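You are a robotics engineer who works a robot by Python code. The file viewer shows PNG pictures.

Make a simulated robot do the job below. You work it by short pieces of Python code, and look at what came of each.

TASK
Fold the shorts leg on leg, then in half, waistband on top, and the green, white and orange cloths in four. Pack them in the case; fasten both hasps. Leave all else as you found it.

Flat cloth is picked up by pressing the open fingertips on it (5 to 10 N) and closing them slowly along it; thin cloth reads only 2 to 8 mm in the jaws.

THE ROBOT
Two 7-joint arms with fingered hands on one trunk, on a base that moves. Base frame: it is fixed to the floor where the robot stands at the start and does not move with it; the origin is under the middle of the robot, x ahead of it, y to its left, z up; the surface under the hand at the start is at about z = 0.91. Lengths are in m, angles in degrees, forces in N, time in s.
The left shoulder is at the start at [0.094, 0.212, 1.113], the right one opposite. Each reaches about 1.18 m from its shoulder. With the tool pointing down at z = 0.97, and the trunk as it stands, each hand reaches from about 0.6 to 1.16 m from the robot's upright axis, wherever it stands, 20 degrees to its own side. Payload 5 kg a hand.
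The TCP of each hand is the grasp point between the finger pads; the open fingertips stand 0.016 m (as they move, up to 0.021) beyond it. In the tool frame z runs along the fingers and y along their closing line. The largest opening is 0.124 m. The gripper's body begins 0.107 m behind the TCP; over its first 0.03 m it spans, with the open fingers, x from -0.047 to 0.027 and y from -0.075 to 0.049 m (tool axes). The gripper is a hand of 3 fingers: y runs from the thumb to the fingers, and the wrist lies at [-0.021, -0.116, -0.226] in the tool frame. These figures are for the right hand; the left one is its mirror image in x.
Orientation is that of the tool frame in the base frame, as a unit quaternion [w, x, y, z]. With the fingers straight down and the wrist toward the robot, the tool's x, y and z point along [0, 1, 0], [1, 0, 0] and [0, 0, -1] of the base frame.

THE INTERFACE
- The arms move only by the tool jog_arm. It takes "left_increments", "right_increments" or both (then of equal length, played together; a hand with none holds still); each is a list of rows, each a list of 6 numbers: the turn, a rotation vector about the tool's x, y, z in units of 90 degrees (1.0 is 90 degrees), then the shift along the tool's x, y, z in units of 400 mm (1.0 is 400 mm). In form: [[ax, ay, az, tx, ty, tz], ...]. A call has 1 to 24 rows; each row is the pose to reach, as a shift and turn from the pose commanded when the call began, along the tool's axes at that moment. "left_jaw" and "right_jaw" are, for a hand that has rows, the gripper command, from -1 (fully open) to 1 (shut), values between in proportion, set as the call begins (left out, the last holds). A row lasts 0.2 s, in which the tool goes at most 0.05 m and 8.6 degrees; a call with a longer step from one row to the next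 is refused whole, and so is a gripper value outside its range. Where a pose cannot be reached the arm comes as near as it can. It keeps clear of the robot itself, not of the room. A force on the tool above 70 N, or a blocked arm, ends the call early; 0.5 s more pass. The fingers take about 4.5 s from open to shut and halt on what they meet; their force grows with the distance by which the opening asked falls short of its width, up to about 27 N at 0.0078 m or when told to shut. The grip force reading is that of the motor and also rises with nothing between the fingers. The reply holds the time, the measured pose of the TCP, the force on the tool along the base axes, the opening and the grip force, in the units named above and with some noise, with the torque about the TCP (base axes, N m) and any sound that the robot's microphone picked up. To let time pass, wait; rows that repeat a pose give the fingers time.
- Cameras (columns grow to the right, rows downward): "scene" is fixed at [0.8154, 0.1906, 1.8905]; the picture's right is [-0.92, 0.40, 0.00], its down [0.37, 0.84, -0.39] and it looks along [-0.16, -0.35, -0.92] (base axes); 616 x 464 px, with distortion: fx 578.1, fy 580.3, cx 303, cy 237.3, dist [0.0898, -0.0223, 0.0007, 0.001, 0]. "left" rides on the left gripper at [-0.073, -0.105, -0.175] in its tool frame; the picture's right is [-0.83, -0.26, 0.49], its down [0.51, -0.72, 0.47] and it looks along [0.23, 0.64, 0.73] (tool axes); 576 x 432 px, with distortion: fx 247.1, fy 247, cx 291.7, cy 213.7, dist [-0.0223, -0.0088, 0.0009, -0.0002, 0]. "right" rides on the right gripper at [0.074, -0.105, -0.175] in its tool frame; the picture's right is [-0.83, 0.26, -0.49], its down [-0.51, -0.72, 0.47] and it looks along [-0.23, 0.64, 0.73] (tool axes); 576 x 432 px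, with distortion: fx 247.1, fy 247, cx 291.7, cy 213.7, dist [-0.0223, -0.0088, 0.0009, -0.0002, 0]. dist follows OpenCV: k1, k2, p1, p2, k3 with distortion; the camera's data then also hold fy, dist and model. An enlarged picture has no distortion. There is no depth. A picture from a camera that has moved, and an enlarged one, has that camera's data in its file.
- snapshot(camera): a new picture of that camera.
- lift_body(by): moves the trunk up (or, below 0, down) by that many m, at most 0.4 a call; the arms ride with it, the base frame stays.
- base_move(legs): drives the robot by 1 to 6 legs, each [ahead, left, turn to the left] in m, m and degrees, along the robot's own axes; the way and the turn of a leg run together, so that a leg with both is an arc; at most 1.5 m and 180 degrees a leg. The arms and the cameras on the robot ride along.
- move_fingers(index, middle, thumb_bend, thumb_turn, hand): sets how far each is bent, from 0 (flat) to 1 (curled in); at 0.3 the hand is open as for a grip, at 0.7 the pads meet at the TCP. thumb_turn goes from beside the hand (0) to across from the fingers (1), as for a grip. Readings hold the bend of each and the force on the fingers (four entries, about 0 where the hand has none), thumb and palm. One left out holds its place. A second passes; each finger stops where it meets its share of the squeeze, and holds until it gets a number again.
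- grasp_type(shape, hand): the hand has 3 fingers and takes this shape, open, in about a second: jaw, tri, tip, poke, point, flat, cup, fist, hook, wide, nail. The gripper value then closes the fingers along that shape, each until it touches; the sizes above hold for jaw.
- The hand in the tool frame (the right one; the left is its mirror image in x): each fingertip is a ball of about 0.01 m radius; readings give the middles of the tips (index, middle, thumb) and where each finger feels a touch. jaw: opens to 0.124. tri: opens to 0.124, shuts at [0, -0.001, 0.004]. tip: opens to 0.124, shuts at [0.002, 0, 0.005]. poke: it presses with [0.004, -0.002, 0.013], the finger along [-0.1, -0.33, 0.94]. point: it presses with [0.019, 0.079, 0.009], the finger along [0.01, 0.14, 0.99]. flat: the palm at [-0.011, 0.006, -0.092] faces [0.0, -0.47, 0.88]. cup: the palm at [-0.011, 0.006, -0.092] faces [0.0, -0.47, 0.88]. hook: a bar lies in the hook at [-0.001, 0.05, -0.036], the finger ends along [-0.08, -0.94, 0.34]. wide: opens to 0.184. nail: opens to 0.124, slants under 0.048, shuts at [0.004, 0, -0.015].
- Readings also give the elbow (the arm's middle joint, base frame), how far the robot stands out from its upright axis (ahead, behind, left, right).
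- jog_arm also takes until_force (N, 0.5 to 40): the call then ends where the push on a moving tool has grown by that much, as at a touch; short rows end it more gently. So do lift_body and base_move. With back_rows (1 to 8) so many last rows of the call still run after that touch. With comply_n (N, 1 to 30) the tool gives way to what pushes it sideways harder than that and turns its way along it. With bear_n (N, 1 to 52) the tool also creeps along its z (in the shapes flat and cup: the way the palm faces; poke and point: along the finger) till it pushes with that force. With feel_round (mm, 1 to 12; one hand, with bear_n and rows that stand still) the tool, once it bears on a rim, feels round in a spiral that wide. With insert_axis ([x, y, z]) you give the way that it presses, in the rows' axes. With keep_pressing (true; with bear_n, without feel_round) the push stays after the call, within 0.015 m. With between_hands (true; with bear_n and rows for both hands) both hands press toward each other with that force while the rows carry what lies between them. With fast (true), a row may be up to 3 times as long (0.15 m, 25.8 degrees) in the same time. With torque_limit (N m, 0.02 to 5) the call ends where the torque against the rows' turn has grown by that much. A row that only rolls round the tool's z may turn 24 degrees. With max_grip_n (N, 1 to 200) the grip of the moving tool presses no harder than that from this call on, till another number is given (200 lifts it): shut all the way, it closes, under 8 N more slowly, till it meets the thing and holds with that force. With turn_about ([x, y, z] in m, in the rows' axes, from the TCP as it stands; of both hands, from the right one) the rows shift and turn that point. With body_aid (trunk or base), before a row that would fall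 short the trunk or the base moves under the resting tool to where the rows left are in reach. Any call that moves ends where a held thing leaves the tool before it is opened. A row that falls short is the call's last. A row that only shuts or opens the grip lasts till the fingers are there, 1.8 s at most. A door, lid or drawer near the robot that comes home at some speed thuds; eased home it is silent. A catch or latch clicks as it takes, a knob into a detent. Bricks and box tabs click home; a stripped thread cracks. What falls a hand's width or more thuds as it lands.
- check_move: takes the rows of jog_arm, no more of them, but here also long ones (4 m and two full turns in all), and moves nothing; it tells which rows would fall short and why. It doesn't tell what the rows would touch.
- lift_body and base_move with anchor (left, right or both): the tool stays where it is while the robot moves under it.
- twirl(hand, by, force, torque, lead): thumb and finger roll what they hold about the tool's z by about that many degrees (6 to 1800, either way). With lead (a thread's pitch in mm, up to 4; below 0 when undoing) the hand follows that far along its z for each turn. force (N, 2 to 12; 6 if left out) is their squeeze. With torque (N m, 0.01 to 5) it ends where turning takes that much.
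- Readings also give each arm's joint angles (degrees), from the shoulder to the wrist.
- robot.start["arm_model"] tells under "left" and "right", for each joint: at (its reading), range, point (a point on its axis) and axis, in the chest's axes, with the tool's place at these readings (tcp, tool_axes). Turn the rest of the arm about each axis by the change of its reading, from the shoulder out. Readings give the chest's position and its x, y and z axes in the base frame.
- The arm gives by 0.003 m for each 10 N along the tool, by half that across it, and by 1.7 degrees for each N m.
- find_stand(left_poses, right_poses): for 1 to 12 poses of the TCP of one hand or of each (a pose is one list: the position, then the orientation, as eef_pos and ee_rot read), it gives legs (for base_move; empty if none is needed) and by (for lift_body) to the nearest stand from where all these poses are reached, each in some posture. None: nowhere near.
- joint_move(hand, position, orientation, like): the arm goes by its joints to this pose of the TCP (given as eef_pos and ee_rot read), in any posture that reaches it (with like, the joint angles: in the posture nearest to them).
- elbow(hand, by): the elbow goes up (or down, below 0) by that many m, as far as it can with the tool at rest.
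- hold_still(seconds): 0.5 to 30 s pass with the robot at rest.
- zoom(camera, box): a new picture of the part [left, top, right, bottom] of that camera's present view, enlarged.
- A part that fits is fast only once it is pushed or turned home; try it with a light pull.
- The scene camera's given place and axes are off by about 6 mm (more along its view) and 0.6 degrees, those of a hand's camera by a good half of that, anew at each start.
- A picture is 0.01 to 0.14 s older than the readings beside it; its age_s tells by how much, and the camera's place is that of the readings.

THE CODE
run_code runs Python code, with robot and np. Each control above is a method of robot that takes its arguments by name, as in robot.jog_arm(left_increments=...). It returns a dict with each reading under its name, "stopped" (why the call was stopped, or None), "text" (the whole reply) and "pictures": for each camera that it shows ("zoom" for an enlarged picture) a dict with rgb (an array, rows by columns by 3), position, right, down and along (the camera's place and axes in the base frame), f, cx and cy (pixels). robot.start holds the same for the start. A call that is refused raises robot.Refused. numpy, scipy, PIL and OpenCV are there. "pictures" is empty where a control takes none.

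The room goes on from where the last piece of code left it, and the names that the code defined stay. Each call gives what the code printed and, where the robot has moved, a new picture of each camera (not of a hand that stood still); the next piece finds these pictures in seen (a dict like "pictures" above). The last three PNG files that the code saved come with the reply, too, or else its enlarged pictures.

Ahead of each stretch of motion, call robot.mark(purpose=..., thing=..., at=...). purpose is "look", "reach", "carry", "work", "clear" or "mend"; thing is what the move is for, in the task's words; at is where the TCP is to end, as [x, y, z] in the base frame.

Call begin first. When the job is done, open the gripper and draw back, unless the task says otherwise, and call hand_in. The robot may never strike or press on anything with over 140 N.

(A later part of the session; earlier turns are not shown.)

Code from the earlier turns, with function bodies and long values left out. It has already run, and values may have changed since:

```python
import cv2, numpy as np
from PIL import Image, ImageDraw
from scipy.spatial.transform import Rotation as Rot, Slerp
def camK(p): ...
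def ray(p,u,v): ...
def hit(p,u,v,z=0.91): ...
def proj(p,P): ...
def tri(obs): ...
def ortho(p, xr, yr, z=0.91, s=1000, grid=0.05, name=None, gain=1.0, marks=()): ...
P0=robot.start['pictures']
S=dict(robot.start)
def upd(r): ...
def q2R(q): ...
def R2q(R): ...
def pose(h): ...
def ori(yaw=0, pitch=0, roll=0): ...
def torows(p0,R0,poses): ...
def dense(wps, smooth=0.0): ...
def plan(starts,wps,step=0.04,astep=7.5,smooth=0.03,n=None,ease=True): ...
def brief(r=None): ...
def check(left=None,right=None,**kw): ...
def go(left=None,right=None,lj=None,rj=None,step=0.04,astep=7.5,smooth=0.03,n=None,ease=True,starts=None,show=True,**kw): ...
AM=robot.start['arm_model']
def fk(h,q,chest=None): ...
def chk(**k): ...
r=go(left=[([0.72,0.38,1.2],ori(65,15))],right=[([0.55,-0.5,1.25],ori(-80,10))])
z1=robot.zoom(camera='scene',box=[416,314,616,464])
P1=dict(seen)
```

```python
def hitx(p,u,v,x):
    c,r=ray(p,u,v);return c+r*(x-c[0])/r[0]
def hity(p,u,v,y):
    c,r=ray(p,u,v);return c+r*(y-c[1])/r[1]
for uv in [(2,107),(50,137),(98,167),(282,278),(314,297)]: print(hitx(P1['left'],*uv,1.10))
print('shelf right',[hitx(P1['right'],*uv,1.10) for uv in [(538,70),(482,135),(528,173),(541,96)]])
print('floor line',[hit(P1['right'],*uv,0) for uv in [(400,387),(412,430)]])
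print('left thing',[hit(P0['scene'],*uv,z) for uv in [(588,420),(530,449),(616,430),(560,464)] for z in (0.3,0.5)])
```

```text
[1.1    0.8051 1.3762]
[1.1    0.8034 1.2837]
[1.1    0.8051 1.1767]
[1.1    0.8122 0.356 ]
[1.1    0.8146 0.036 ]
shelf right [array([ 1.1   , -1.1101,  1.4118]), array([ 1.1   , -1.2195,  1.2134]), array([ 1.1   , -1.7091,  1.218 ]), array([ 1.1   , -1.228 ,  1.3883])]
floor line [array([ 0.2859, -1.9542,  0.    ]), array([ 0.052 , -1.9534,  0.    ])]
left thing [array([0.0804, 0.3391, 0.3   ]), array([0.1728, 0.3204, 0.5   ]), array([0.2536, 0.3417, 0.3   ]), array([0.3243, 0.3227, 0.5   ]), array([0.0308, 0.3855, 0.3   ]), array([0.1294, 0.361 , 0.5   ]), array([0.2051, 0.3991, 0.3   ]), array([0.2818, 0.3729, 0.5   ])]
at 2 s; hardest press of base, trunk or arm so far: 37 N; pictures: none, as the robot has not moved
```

```python
robot.mark(purpose='mend',thing='left arm back from what it touched',at=[0.8025,0.2113,1.0597])
r=go(left=[([0.8025,0.2113,1.0597],ori(0))],right=[([0.55,-0.5,1.25],ori(-80,10))])
print(S['left_elbow'],S['right_elbow'])
```

```text
t 3.7 stopped: None
  left [0.8017 0.2122 1.0602] y [1.   0.01 0.01] z [ 0.01 -0.   -1.  ] F [0.0, 0.1, 0.1] open 0.1239 grip 0.1 ff [0.1, 0.0, 0.1, 0.1, 0.0, 0.0] j [114.7, 46.3, -54.3, 105.4, 59.6, -95.6, 47.8]
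  right [ 0.5484 -0.4996  1.2502] y [ 0.17 -0.97  0.17] z [ 0.03 -0.17 -0.99] F [0.4, 0.3, 0.0] open 0.1236 grip 0.0 ff [0.0, 0.0, 0.0, 0.0, 0.0, 0.1] j [40.4, 137.0, 13.0, 116.1, 95.1, -97.9, 105.7]
  | left joints allow a turn about the tool's z of: [200.0, -140.0]
  | right joints allow a turn about the tool's z of: [60.0, -230.0]
  | the left forearm leant on something, up to 7 N
  | hardest press of base, trunk or arm so far: 37 N
  | stops so far: 1
[0.4441, 0.5379, 1.0699] [0.0951, -0.5319, 1.4691]
at 4 s; hardest press of base, trunk or arm so far: 37 N; pictures: scene, right, left
```

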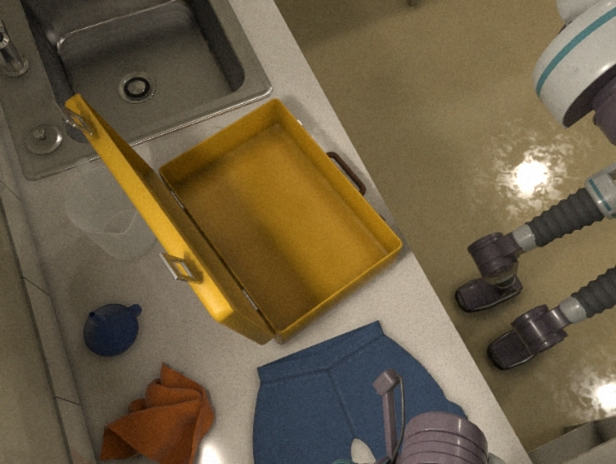

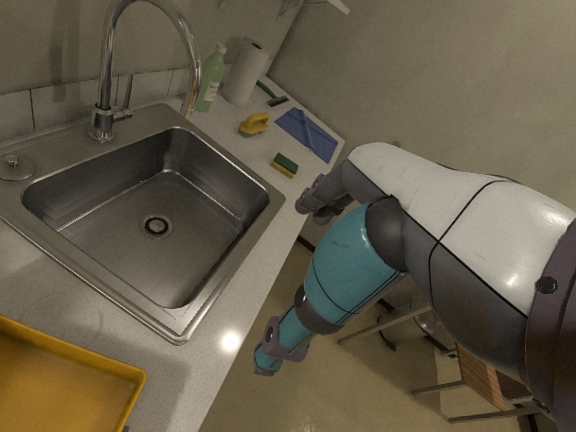

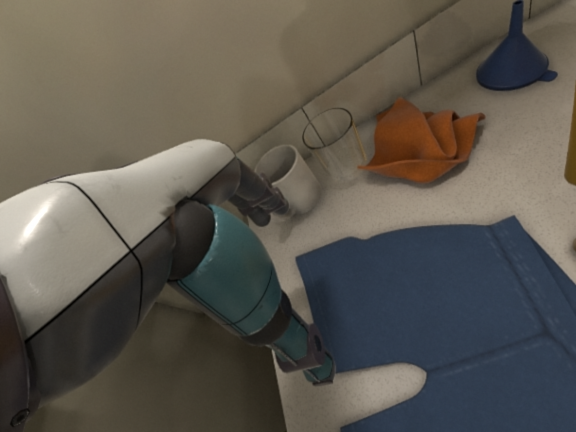

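```python
P2=dict(seen)
def zm(cam,box,name,g=1.5):
    z=robot.zoom(camera=cam,box=box)['pictures']['zoom']
    I=Image.fromarray(np.clip(z['rgb']*float(g),0,255).astype(np.uint8));I=I.resize((int(I.width*1.6),int(I.height*1.6)),Image.LANCZOS);I.save(name);z['k']=1.6;return z
a=zm('right',[190,20,390,185],'z0.png');b=zm('right',[330,260,576,432],'z1.png');c=zm('right',[250,0,400,100],'z2.png')
```

```text
at 4 s; hardest press of base, trunk or arm so far: 37 N; pictures: z0.png, z1.png, z2.png
```

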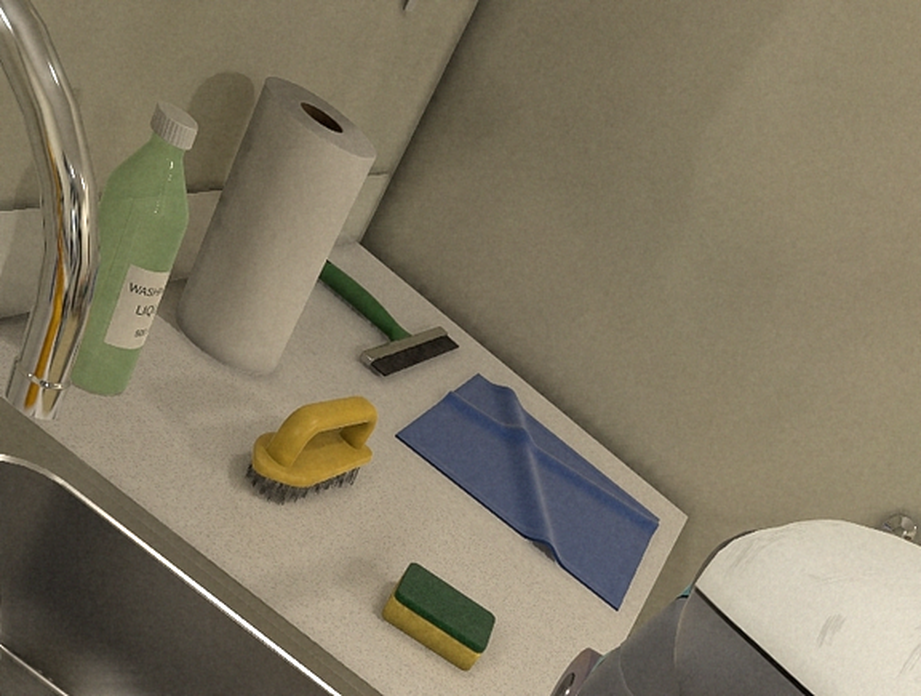

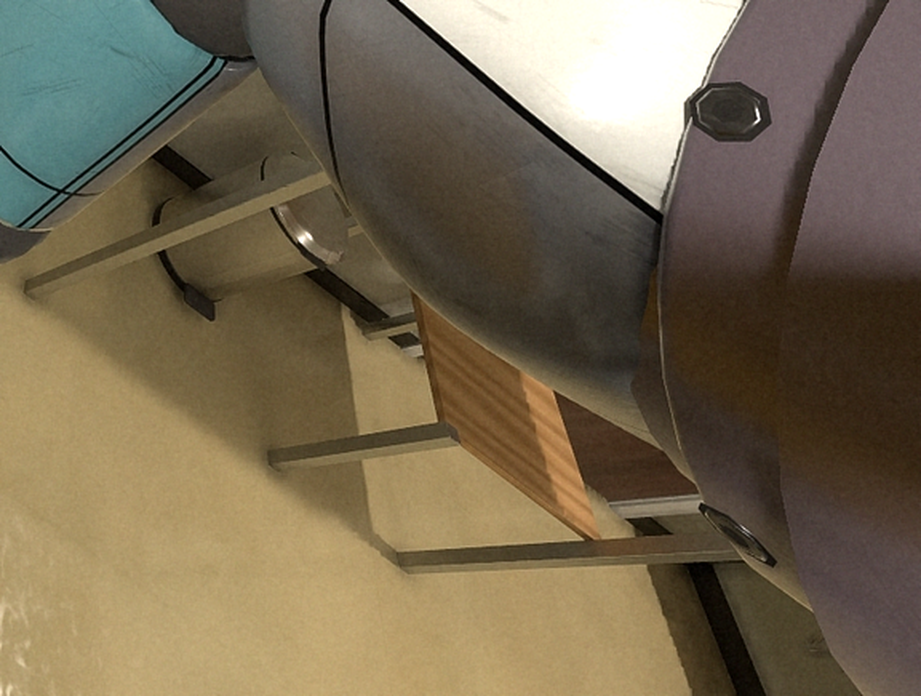

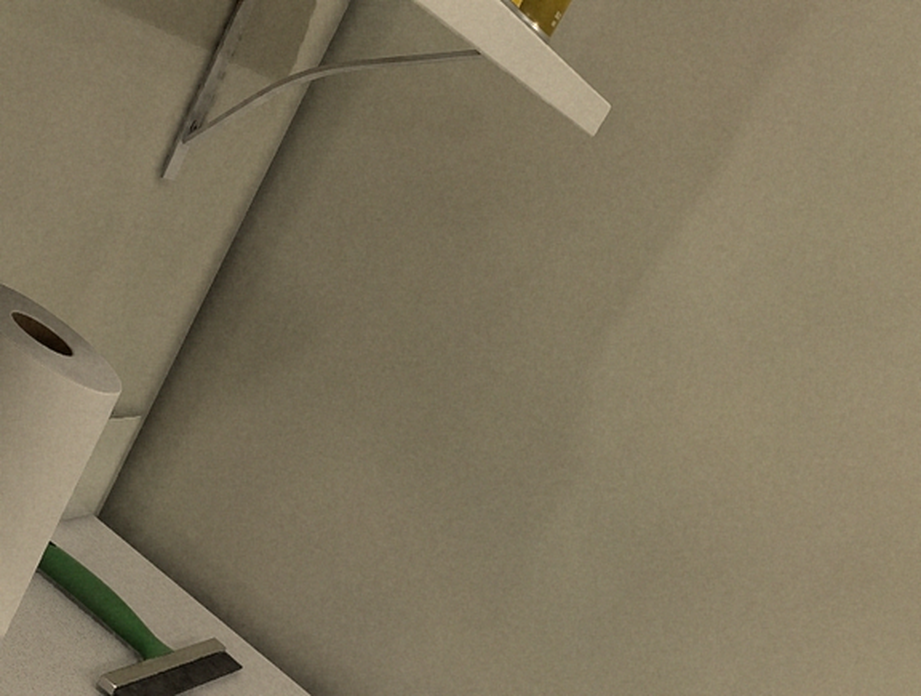

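```python
print([hit(P2['right'],*uv,0) for uv in [(338,343),(413,392),(448,420)]])
chk(right=[([0.45,-0.6,1.3],ori(-130,20))])
chk(right=[([0.5,-0.55,1.27],ori(-128,15))])
```

```text
[array([-0.3655, -1.3162,  0.    ]), array([-1.0909, -1.3453,  0.    ]), array([-1.4679, -1.3181,  0.    ])]
['rows 8 right hand would fall short: row 7, 8 (row 7: joint 2, 6 at its end (1 is at the shoulder); short by 0.019 m and 7.0 degrees; another posture of the arm reaches the last pose; with body_aid the robot looks for a place from which the rows are in reach)']
['rows 8 right hand would fall short: row 8 (row 8: joint 2, 6 at its end (1 is at the shoulder); short by 0.007 m and 5.0 degrees; another posture of the arm reaches the last pose; with body_aid the robot looks for a place from which the rows are in reach)']
at 4 s; hardest press of base, trunk or arm so far: 37 N; pictures: scene
```

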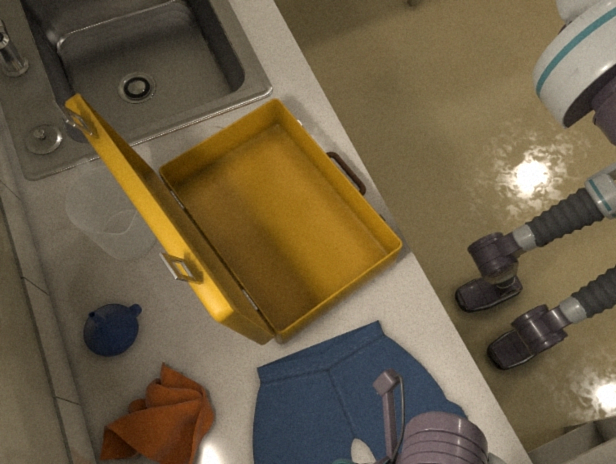

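```python
CT={}
for h in ['left','right']:
    p=np.array(robot.start[h+'_eef_pos']);R=q2R(robot.start[h+'_ee_rot']);c=P0[h]
    CT[h]=(R.T@(c['position']-p),R.T@c['right'],R.T@c['down'],R.T@c['along'])
def vcam(h,p,R):
    c=dict(P0[h]);t=CT[h];c['position']=np.array(p)+R@t[0];c['right']=R@t[1];c['down']=R@t[2];c['along']=R@t[3];return c
MASKR=np.array([(576,215),(520,182),(450,168),(375,140),(345,155),(295,200),(320,230),(300,290),(250,355),(262,378),(305,358),(340,330),(410,275),(450,340),(525,385),(550,432),(576,432)])
MASKL=np.array([(0,200),(60,178),(130,168),(205,138),(240,155),(290,205),(265,230),(285,295),(335,360),(325,386),(275,372),(240,340),(170,283),(120,355),(35,405),(25,432),(0,432)])
def vis(h,p,R,pts):
    uv=proj(vcam(h,p,R),pts);m=(MASKL if h=='left' else MASKR).astype(np.float32)
    return [bool(0<u<576 and 0<v<432 and cv2.pointPolygonTest(m,(float(u),float(v)),False)<0) for u,v in uv],uv
T=[(x,y,0.76) for x in (-0.35,-0.9,-1.5) for y in (-1.3,-1.6,-1.95)]
for yaw in (-100,-110,-120):
    for pit in (-25,-15,-5):
        v,uv=vis('right',[0.55,-0.5,1.25],ori(yaw,pit),T);print(yaw,pit,sum(v),uv[[0,2,6,8]].round().tolist())
```

```text
-100 -25 6 [[485.0, 142.0], [494.0, 38.0], [601.0, 227.0], [598.0, 137.0]]
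-100 -15 5 [[448.0, 169.0], [445.0, 81.0], [562.0, 242.0], [546.0, 162.0]]
-100 -5 2 [[419.0, 195.0], [407.0, 119.0], [530.0, 260.0], [503.0, 188.0]]
-110 -25 6 [[466.0, 100.0], [462.0, -9.0], [588.0, 166.0], [576.0, 77.0]]
-110 -15 9 [[427.0, 133.0], [414.0, 43.0], [541.0, 188.0], [519.0, 112.0]]
-110 -5 5 [[396.0, 163.0], [377.0, 86.0], [503.0, 210.0], [474.0, 144.0]]
-120 -25 7 [[441.0, 60.0], [422.0, -54.0], [570.0, 108.0], [547.0, 20.0]]
-120 -15 9 [[402.0, 99.0], [378.0, 6.0], [517.0, 138.0], [489.0, 65.0]]
-120 -5 9 [[372.0, 134.0], [343.0, 56.0], [475.0, 167.0], [443.0, 105.0]]
at 4 s; hardest press of base, trunk or arm so far: 37 N; pictures: none, as the robot has not moved
```

```python
w=[([0.55,-0.5,1.25],ori(-116,-9))]
r=check(right=w)
if 'every row is in reach' in r['text']:
    robot.mark(purpose='look',thing='green and white cloths',at=[0.55,-0.5,1.25])
    r=go(right=w)
    a=zm('right',[330,20,576,205],'z0.png')
```

```text
rows 7 every row is in reach
right fingertips at the last pose, as now bent (base frame): [[0.528, -0.567, 1.235], [0.505, -0.557, 1.233], [0.581, -0.436, 1.259]]
t 5.5 stopped: None
  left [0.8017 0.212  1.0604] y [1.   0.01 0.01] z [ 0.01 -0.   -1.  ] F [0.2, 0.1, 0.0] open 0.1239 grip 0.0 ff [0.0, 0.0, 0.0, 0.1, 0.0, 0.0] j [114.7, 46.3, -54.3, 105.4, 59.6, -95.5, 47.9]
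  right [ 0.5502 -0.5007  1.2498] y [-0.43 -0.89 -0.16] z [ 0.07  0.14 -0.99] F [-0.1, 0.7, 0.0] open 0.1236 grip 0.0 ff [0.0, 0.1, 0.1, 0.0, 0.0, 0.1] j [34.1, 139.1, 11.5, 101.3, 118.4, -106.5, 129.1]
  | right joints allow a turn about the tool's z of: [40.0, -250.0]
  | hardest press of base, trunk or arm so far: 37 N
  | stops so far: 1
at 5 s; hardest press of base, trunk or arm so far: 37 N; pictures: scene, right, z0.png
```

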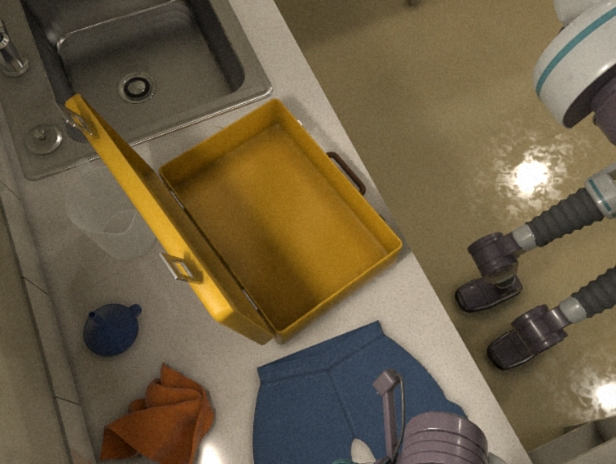

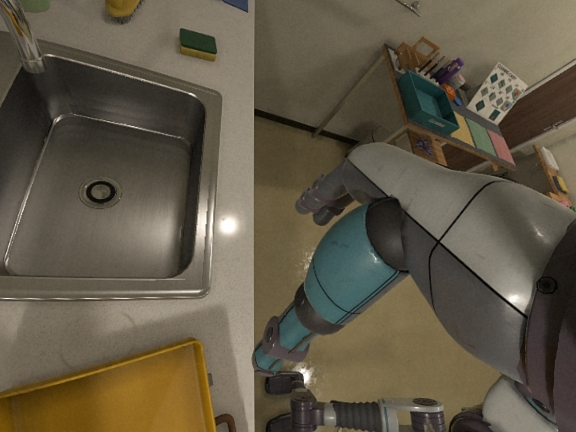

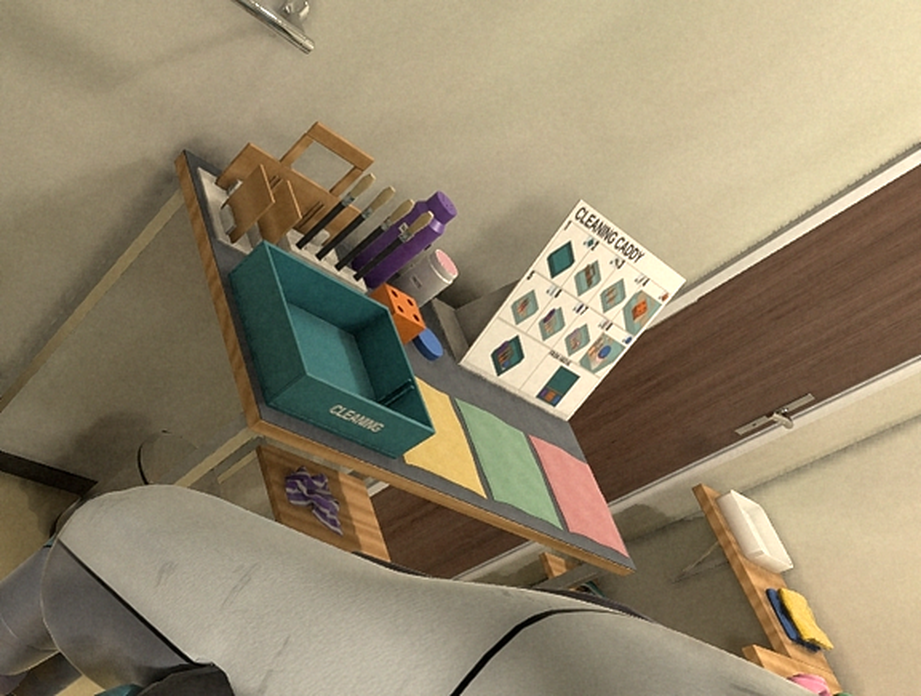

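```python
P3=dict(seen)
Z3=a
T=[(x,y,z) for x in (-0.1,0.25,0.6) for y in (0.4,0.8) for z in (0.5,0.9,1.3)]
for pos in ([0.55,-0.3,1.25],[0.6,-0.25,1.2]):
  for yaw in (60,80,100):
    for pit in (10,25,40):
        v,uv=vis('right',pos,ori(yaw,pit),T);print(pos,yaw,pit,sum(v))
chk(right=[([0.58,-0.4,1.25],ori(-20,0)),([0.55,-0.25,1.25],ori(80,30))])
```

```text
[0.55, -0.3, 1.25] 60 10 8
[0.55, -0.3, 1.25] 60 25 10
[0.55, -0.3, 1.25] 60 40 9
[0.55, -0.3, 1.25] 80 10 14
[0.55, -0.3, 1.25] 80 25 16
[0.55, -0.3, 1.25] 80 40 16
[0.55, -0.3, 1.25] 100 10 15
[0.55, -0.3, 1.25] 100 25 17
[0.55, -0.3, 1.25] 100 40 16
[0.6, -0.25, 1.2] 60 10 8
[0.6, -0.25, 1.2] 60 25 8
[0.6, -0.25, 1.2] 60 40 8
[0.6, -0.25, 1.2] 80 10 14
[0.6, -0.25, 1.2] 80 25 13
[0.6, -0.25, 1.2] 80 40 15
[0.6, -0.25, 1.2] 100 10 15
[0.6, -0.25, 1.2] 100 25 17
[0.6, -0.25, 1.2] 100 40 18
['rows 28 right hand would fall short: row 22, 23, 24 (row 22: joint 2, 6 at its end (1 is at the shoulder); short by 0.011 m and 163.0 degrees; another posture of the arm reaches the last pose; with body_aid the robot looks for a place from which the rows are in reach)']
at 5 s; hardest press of base, trunk or arm so far: 37 N; pictures: scene
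```

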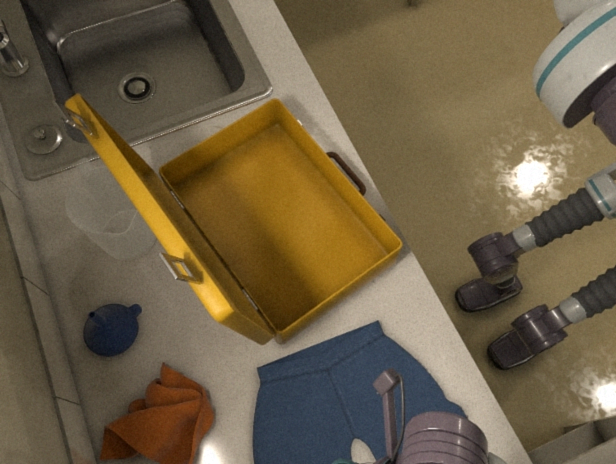

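```python
def torows(p0,R0,poses):
    out=[];prev=np.zeros(3)
    for p,R in poses:
        v=Rot.from_matrix(R0.T@R).as_rotvec();a=np.linalg.norm(v)
        if a>1e-6:
            v2=v*(a-2*np.pi)/a
            if np.linalg.norm(v2-prev)<np.linalg.norm(v-prev):v=v2
        prev=v
        out.append([float(x) for x in np.r_[v/(np.pi/2),R0.T@(np.array(p)-p0)/0.4]])
    return out
chk(right=[([0.58,-0.4,1.22],ori(-20,0)),([0.58,-0.25,1.2],ori(85,25))])
```

```text
['rows 29 every row is in reach']
at 5 s; hardest press of base, trunk or arm so far: 37 N; pictures: scene
```

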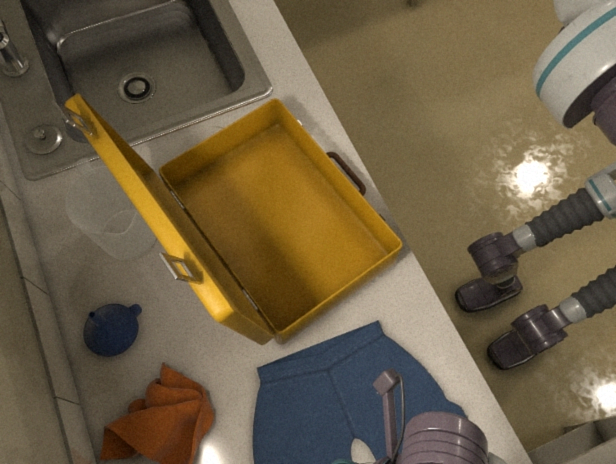

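```python
robot.mark(purpose='look',thing='shelf beside the left arm, green and white cloths',at=[0.58,-0.25,1.2])
r=go(right=[([0.58,-0.4,1.22],ori(-20,0)),([0.58,-0.25,1.2],ori(85,25))])
a=zm('right',[0,0,400,300],'z0.png')
```

```text
t 12.0 stopped: None
  left [0.8016 0.2121 1.0604] y [1.   0.01 0.01] z [ 0.01 -0.   -1.  ] F [0.1, 0.0, 0.3] open 0.1239 grip 0.1 ff [0.0, 0.0, 0.1, 0.1, 0.0, 0.0] j [114.7, 46.3, -54.3, 105.4, 59.6, -95.6, 47.9]
  right [ 0.5808 -0.2496  1.1995] y [0.08 0.9  0.42] z [ 0.04  0.42 -0.91] F [0.1, -0.3, 0.1] open 0.1239 grip 0.1 ff [0.0, 0.1, 0.1, 0.1, 0.0, 0.0] j [6.8, 109.3, 47.1, 108.4, 163.3, -63.6, -60.7]
  | right joints allow a turn about the tool's z of: [230.0, -130.0]
  | hardest press of base, trunk or arm so far: 37 N
  | stops so far: 1
at 12 s; hardest press of base, trunk or arm so far: 37 N; pictures: scene, right, z0.png
```

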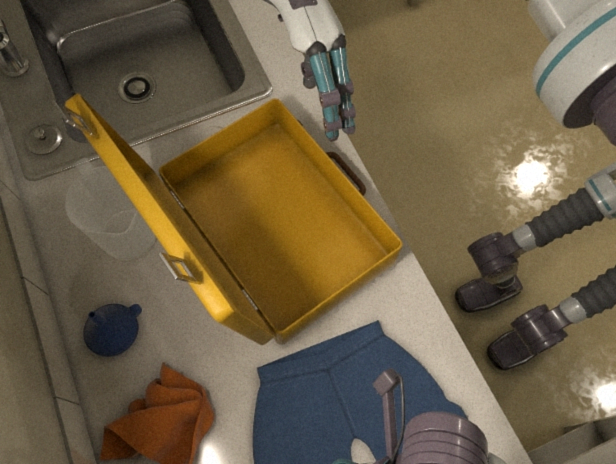

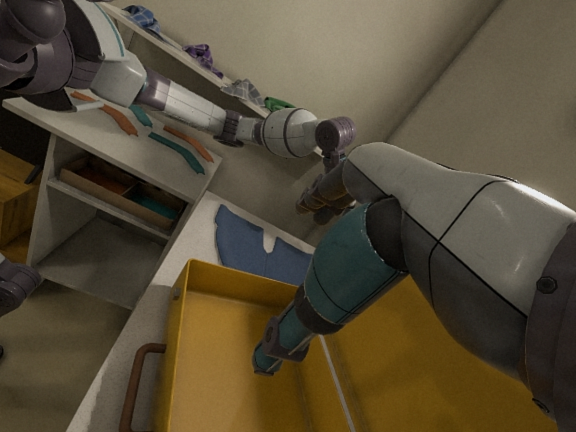

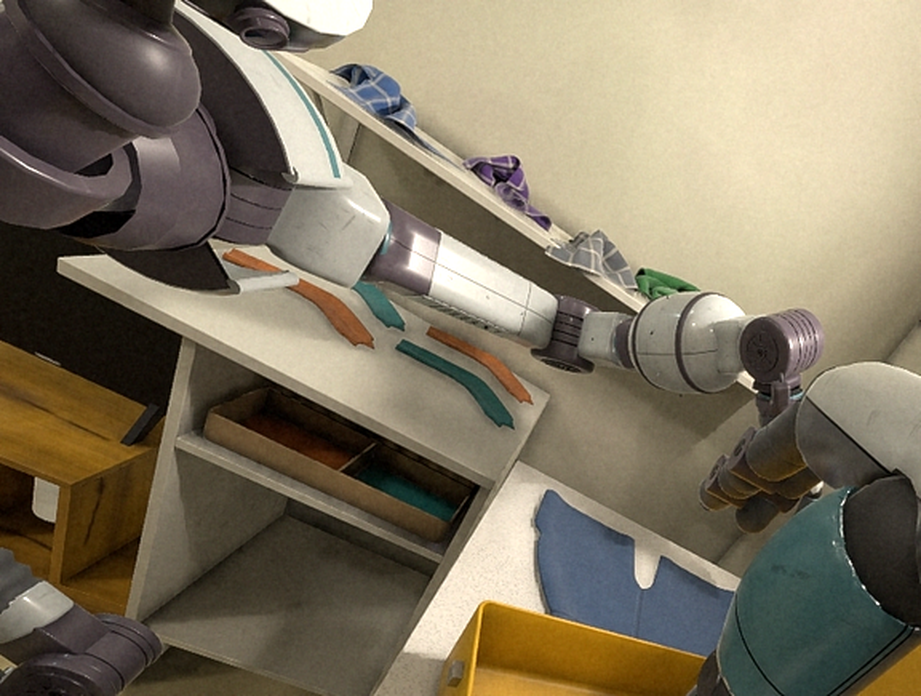

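```python
P4=dict(seen)
Z4a=zm('right',[205,55,345,160],'z0.png',1.6)
Z4b=zm('right',[100,0,240,105],'z1.png',1.6)
Z4c=zm('right',[270,90,410,195],'z2.png',1.6)
```

```text
at 12 s; hardest press of base, trunk or arm so far: 37 N; pictures: z0.png, z1.png, z2.png
```

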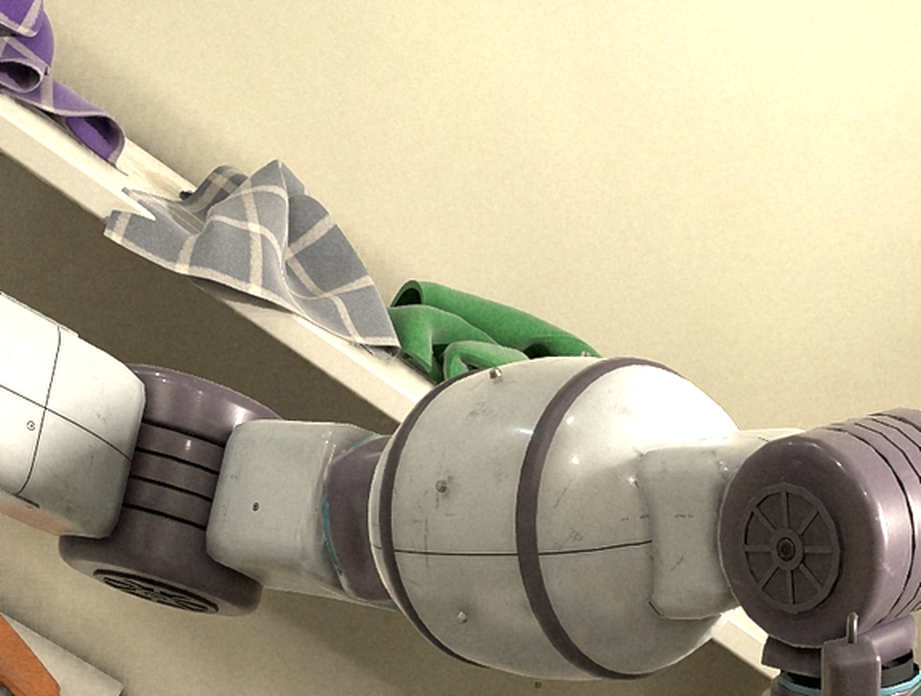

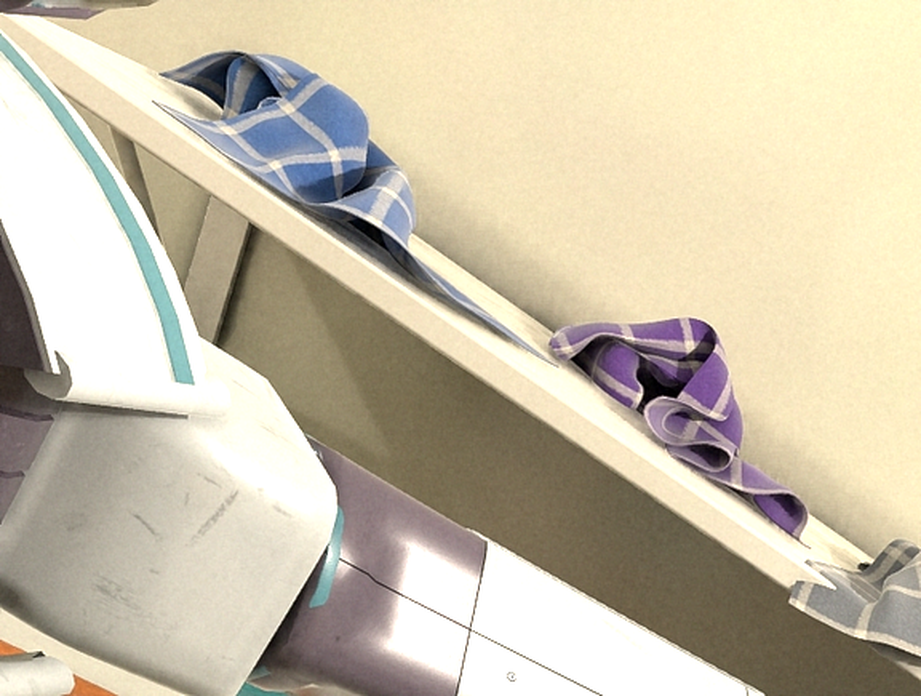

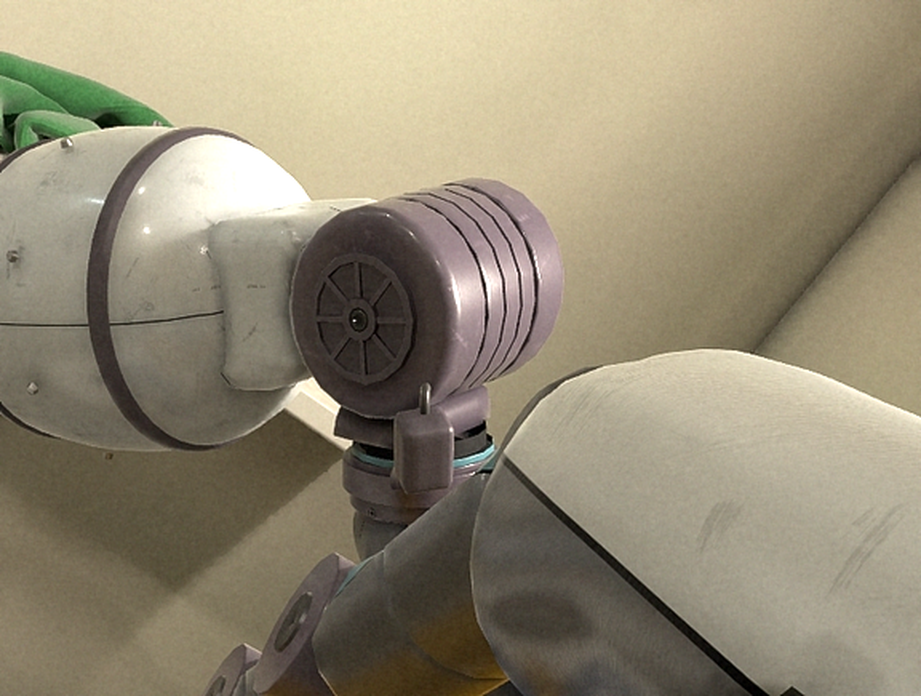

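```python
def zz(z,u,v): return (z,(u+.5)/z['k']-.5,(v+.5)/z['k']-.5)
print('back',[hity(*zz(Z4b,u,v),0.805) for u,v in [(415,238),(540,328),(150,65)]],hity(*zz(Z4a,150,155),0.805))
for zt in (1.15,1.17,1.19,1.21):
    print(zt,'front top',[hit(*zz(Z4b,u,v),zt) for u,v in [(100,85),(700,490)]],hit(*zz(Z4a,420,395),zt),hit(*zz(Z4c,335,420),zt))
print('cloths',[hity(*zz(Z4a,u,v),0.70) for u,v in [(120,215),(280,230),(395,340),(500,330),(600,355)]])
Z4=a
print('low unit',[hity(*zz(Z4,u,v),0.805) for u,v in [(550,393)]],[hit(*zz(Z4,u,v),0.86) for u,v in [(57,258),(495,483),(550,393)]])
```

```text
back [array([0.0148, 0.805 , 1.1708]), array([0.0996, 0.805 , 1.1698]), array([-0.1481,  0.805 ,  1.1639])] [0.3144 0.805  1.172 ]
1.15 front top [array([-0.1204,  0.7127,  1.15  ]), array([0.2388, 0.7502, 1.15  ])] [0.5377 0.7638 1.15  ] [0.8234 0.6985 1.15  ]
1.17 front top [array([-0.0447,  0.5735,  1.17  ]), array([0.2701, 0.6064, 1.17  ])] [0.532  0.6183 1.17  ] [0.7823 0.561  1.17  ]
1.19 front top [array([0.0311, 0.4343, 1.19  ]), array([0.3014, 0.4625, 1.19  ])] [0.5263 0.4727 1.19  ] [0.7413 0.4236 1.19  ]
1.21 front top [array([0.1068, 0.2951, 1.21  ]), array([0.3327, 0.3187, 1.21  ])] [0.5206 0.3272 1.21  ] [0.7002 0.2862 1.21  ]
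cloths [array([0.3292, 0.7   , 1.1449]), array([0.4139, 0.7   , 1.1921]), array([0.5048, 0.7   , 1.1779]), array([0.5572, 0.7   , 1.2202]), array([0.6187, 0.7   , 1.2437])]
low unit [array([0.4531, 0.805 , 0.8442])] [array([-0.1023,  0.3072,  0.86  ]), array([0.4617, 0.3048, 0.86  ]), array([0.4544, 0.764 , 0.86  ])]
at 12 s; hardest press of base, trunk or arm so far: 37 N; pictures: none, as the robot has not moved
```

```python
a=zm('left',[430,190,576,380],'z0.png',2.0)
b=zm('left',[340,80,500,200],'z1.png',1.7)
c=zm('scene',[230,300,470,464],'z2.png',1.6)
```

```text
at 12 s; hardest press of base, trunk or arm so far: 37 N; pictures: z0.png, z1.png, z2.png
```

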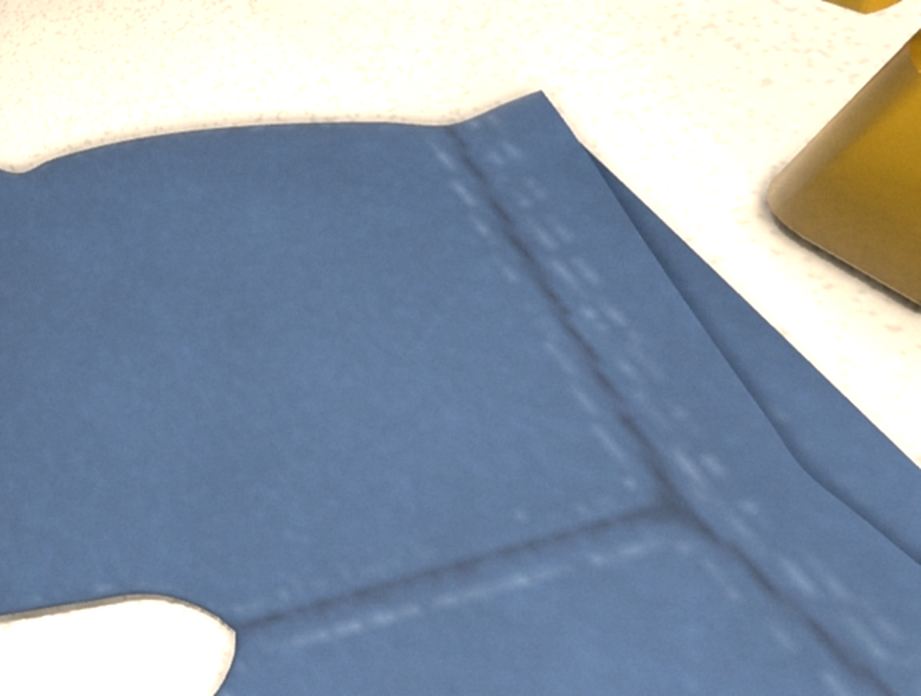

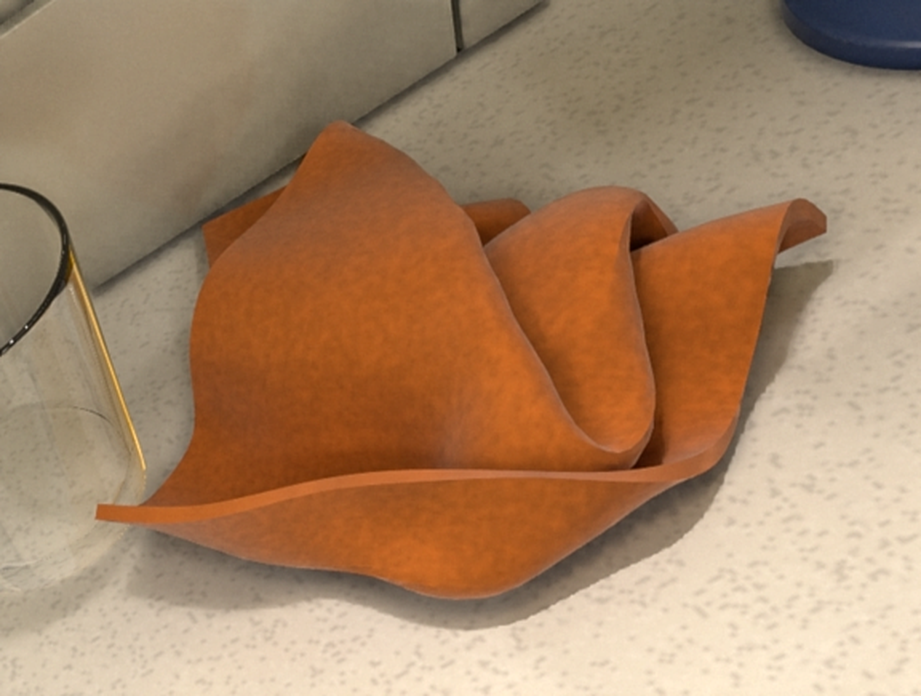

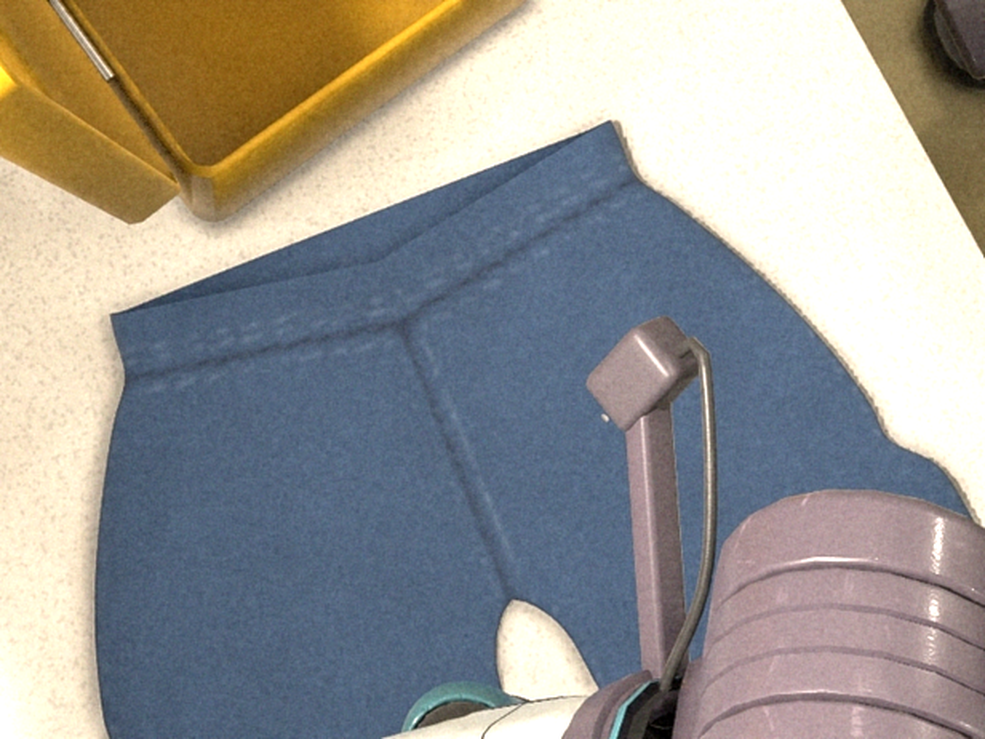

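```python
sc=P0['scene']
def h2(u,v): return ((u+.5)/2-.5,(v+.5)/2-.5)
print('A',tri([(sc,*h2(803,488)),(P4['right'],190,260)]))
print('B',tri([(sc,*h2(552,198)),(P1['right'],*h2(479,661)),(P3['right'],201,341),(P2['right'],146,373)]))
print('C',tri([(sc,*h2(320,340)),(P0['right'],*h2(578,353)),(P1['right'],*h2(412,329))]))
print('D',tri([(sc,*h2(556,668)),(P0['right'],*h2(28,121))]))
print('lid low right',tri([(P0['right'],*h2(584,341)),(P1['right'],*h2(411,314))]))
print('crotch',tri([(sc,*h2(709,878)),(P0['left'],*h2(853,750)),(P1['left'],*h2(930,772))]))
print('waist far',tri([(sc,*h2(514,736)),(P0['left'],*h2(1023,429))]))
print('hem far outer',tri([(P0['left'],*h2(589,516)),(P1['left'],*h2(720,478))]))
Zs=zm('scene',[50,80,300,360],'z0.png',1.4)
Zr=zm('right',[100,230,576,432],'z1.png',1.6)
```

```text
A (array([ 0.5164, -0.078 ,  0.9901]), [0.0008278224575454322, 0.000827822457545394])
B (array([ 0.5905, -0.4308,  0.9912]), [0.006978431701153678, 0.0033067711331032862, 0.004400650000713702, 0.0008769883128054473])
C (array([ 0.8436, -0.3799,  0.9872]), [0.002726738112716433, 0.0026348152342560095, 0.004083609451349774])
D (array([ 0.7628, -0.0206,  0.9844]), [0.003170489865781289, 0.003170489865781259])
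lid low right (array([ 0.8314, -0.3742,  1.0147]), [0.0014330874561813477, 0.0014330874561812956])
crotch (array([0.7031, 0.1646, 0.833 ]), [0.004861589600284004, 0.004870930422784725, 0.002604187886984474])
waist far (array([ 0.8124, -0.007 ,  0.9029]), [0.0052634704095815095, 0.005263470409581559])
hem far outer (array([0.8646, 0.2388, 0.9667]), [0.00043784159489865937, 0.0004378415948985693])
at 12 s; hardest press of base, trunk or arm so far: 37 N; pictures: z0.png, z1.png
```

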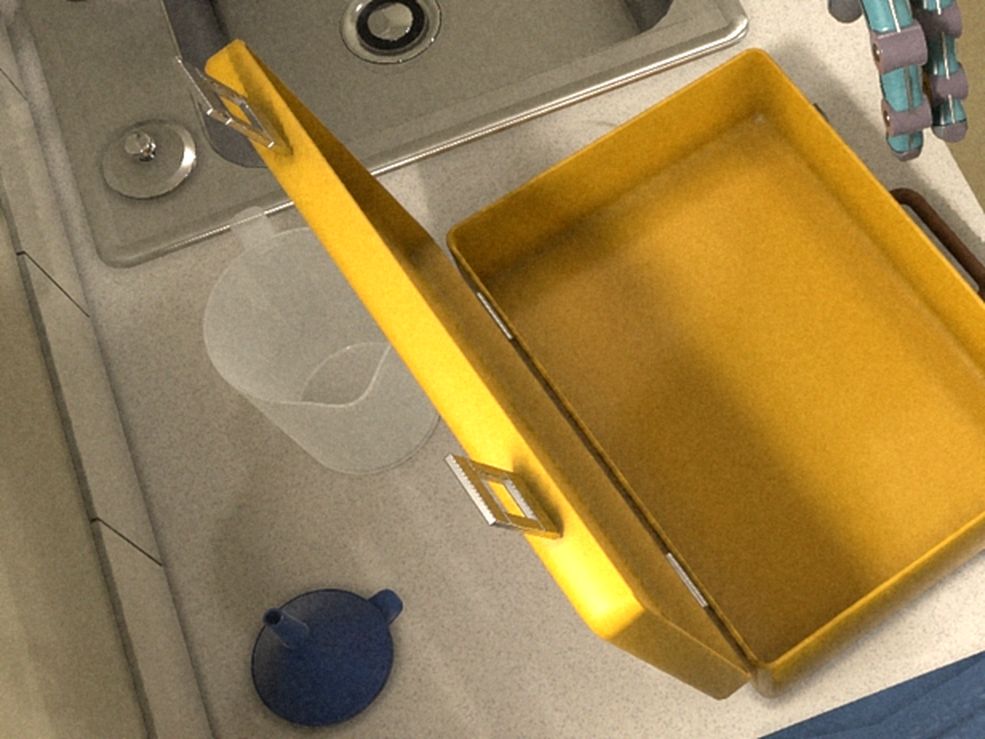

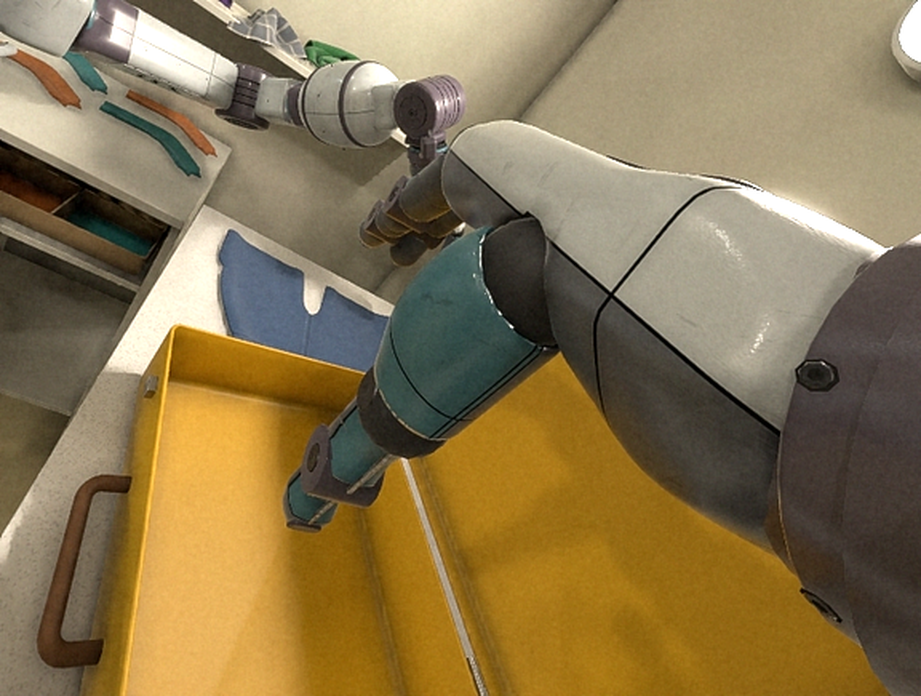

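```python
A_=np.array([0.5145,-0.074,0.988]);B_=np.array([0.590,-0.433,0.988]);C_=np.array([0.843,-0.380,0.988]);D_=np.array([0.765,-0.020,0.988])
ex=((D_-A_)+(C_-B_));ex/=np.linalg.norm(ex);ey=np.cross([0,0,1],ex);print(ex,ey,np.degrees(np.arctan2(ex[1],ex[0])))
def hitp(p,u,v,p0,n):
    c,r=ray(p,u,v);return c+r*((p0-c)@n)/(r@n)
for uv in [(643,607),(603,640),(750,678),(722,698)]:
    X=hitp(*zz(Zs,*uv),D_,ey);print(X,(X-D_)@ex,X[2]-D_[2])
for uv in [(240,40),(205,70)]:
    X=hitp(*zz(Zs,*uv),C_,ey);print(X,(X-C_)@ex,X[2]-C_[2])
I1=ortho(P1['left'],(0.45,1.12),(-0.1,0.4),s=1100,gain=1.5)
I2=ortho(P4['right'],(0.45,1.12),(-0.1,0.4),s=1100,gain=1.5)
I=Image.new('RGB',(I1.width*2,I1.height));I.paste(I1,(0,0));I.paste(I2,(I1.width,0));I.save('o1.png')
```

```text
[0.9782 0.2079 0.    ] [-0.2079  0.9782  0.    ] 11.997579796527942
[ 0.8161 -0.0091  1.2393] 0.052259163234135785 0.2513066080811912
[ 0.8375 -0.0046  1.2318] 0.07409904060767716 0.24378060144478297
[ 0.7743 -0.018   0.997 ] 0.00954519157697458 0.009049916769525823
[ 0.7938 -0.0139  0.9962] 0.029479249490701426 0.008225796434898847
[ 0.8968 -0.3686  1.242 ] 0.0550088912545983 0.2539528502726518
[ 0.919  -0.3639  1.2349] 0.077656745097012 0.24685856255206629
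at 12 s; hardest press of base, trunk or arm so far: 37 N; pictures: o1.png
```

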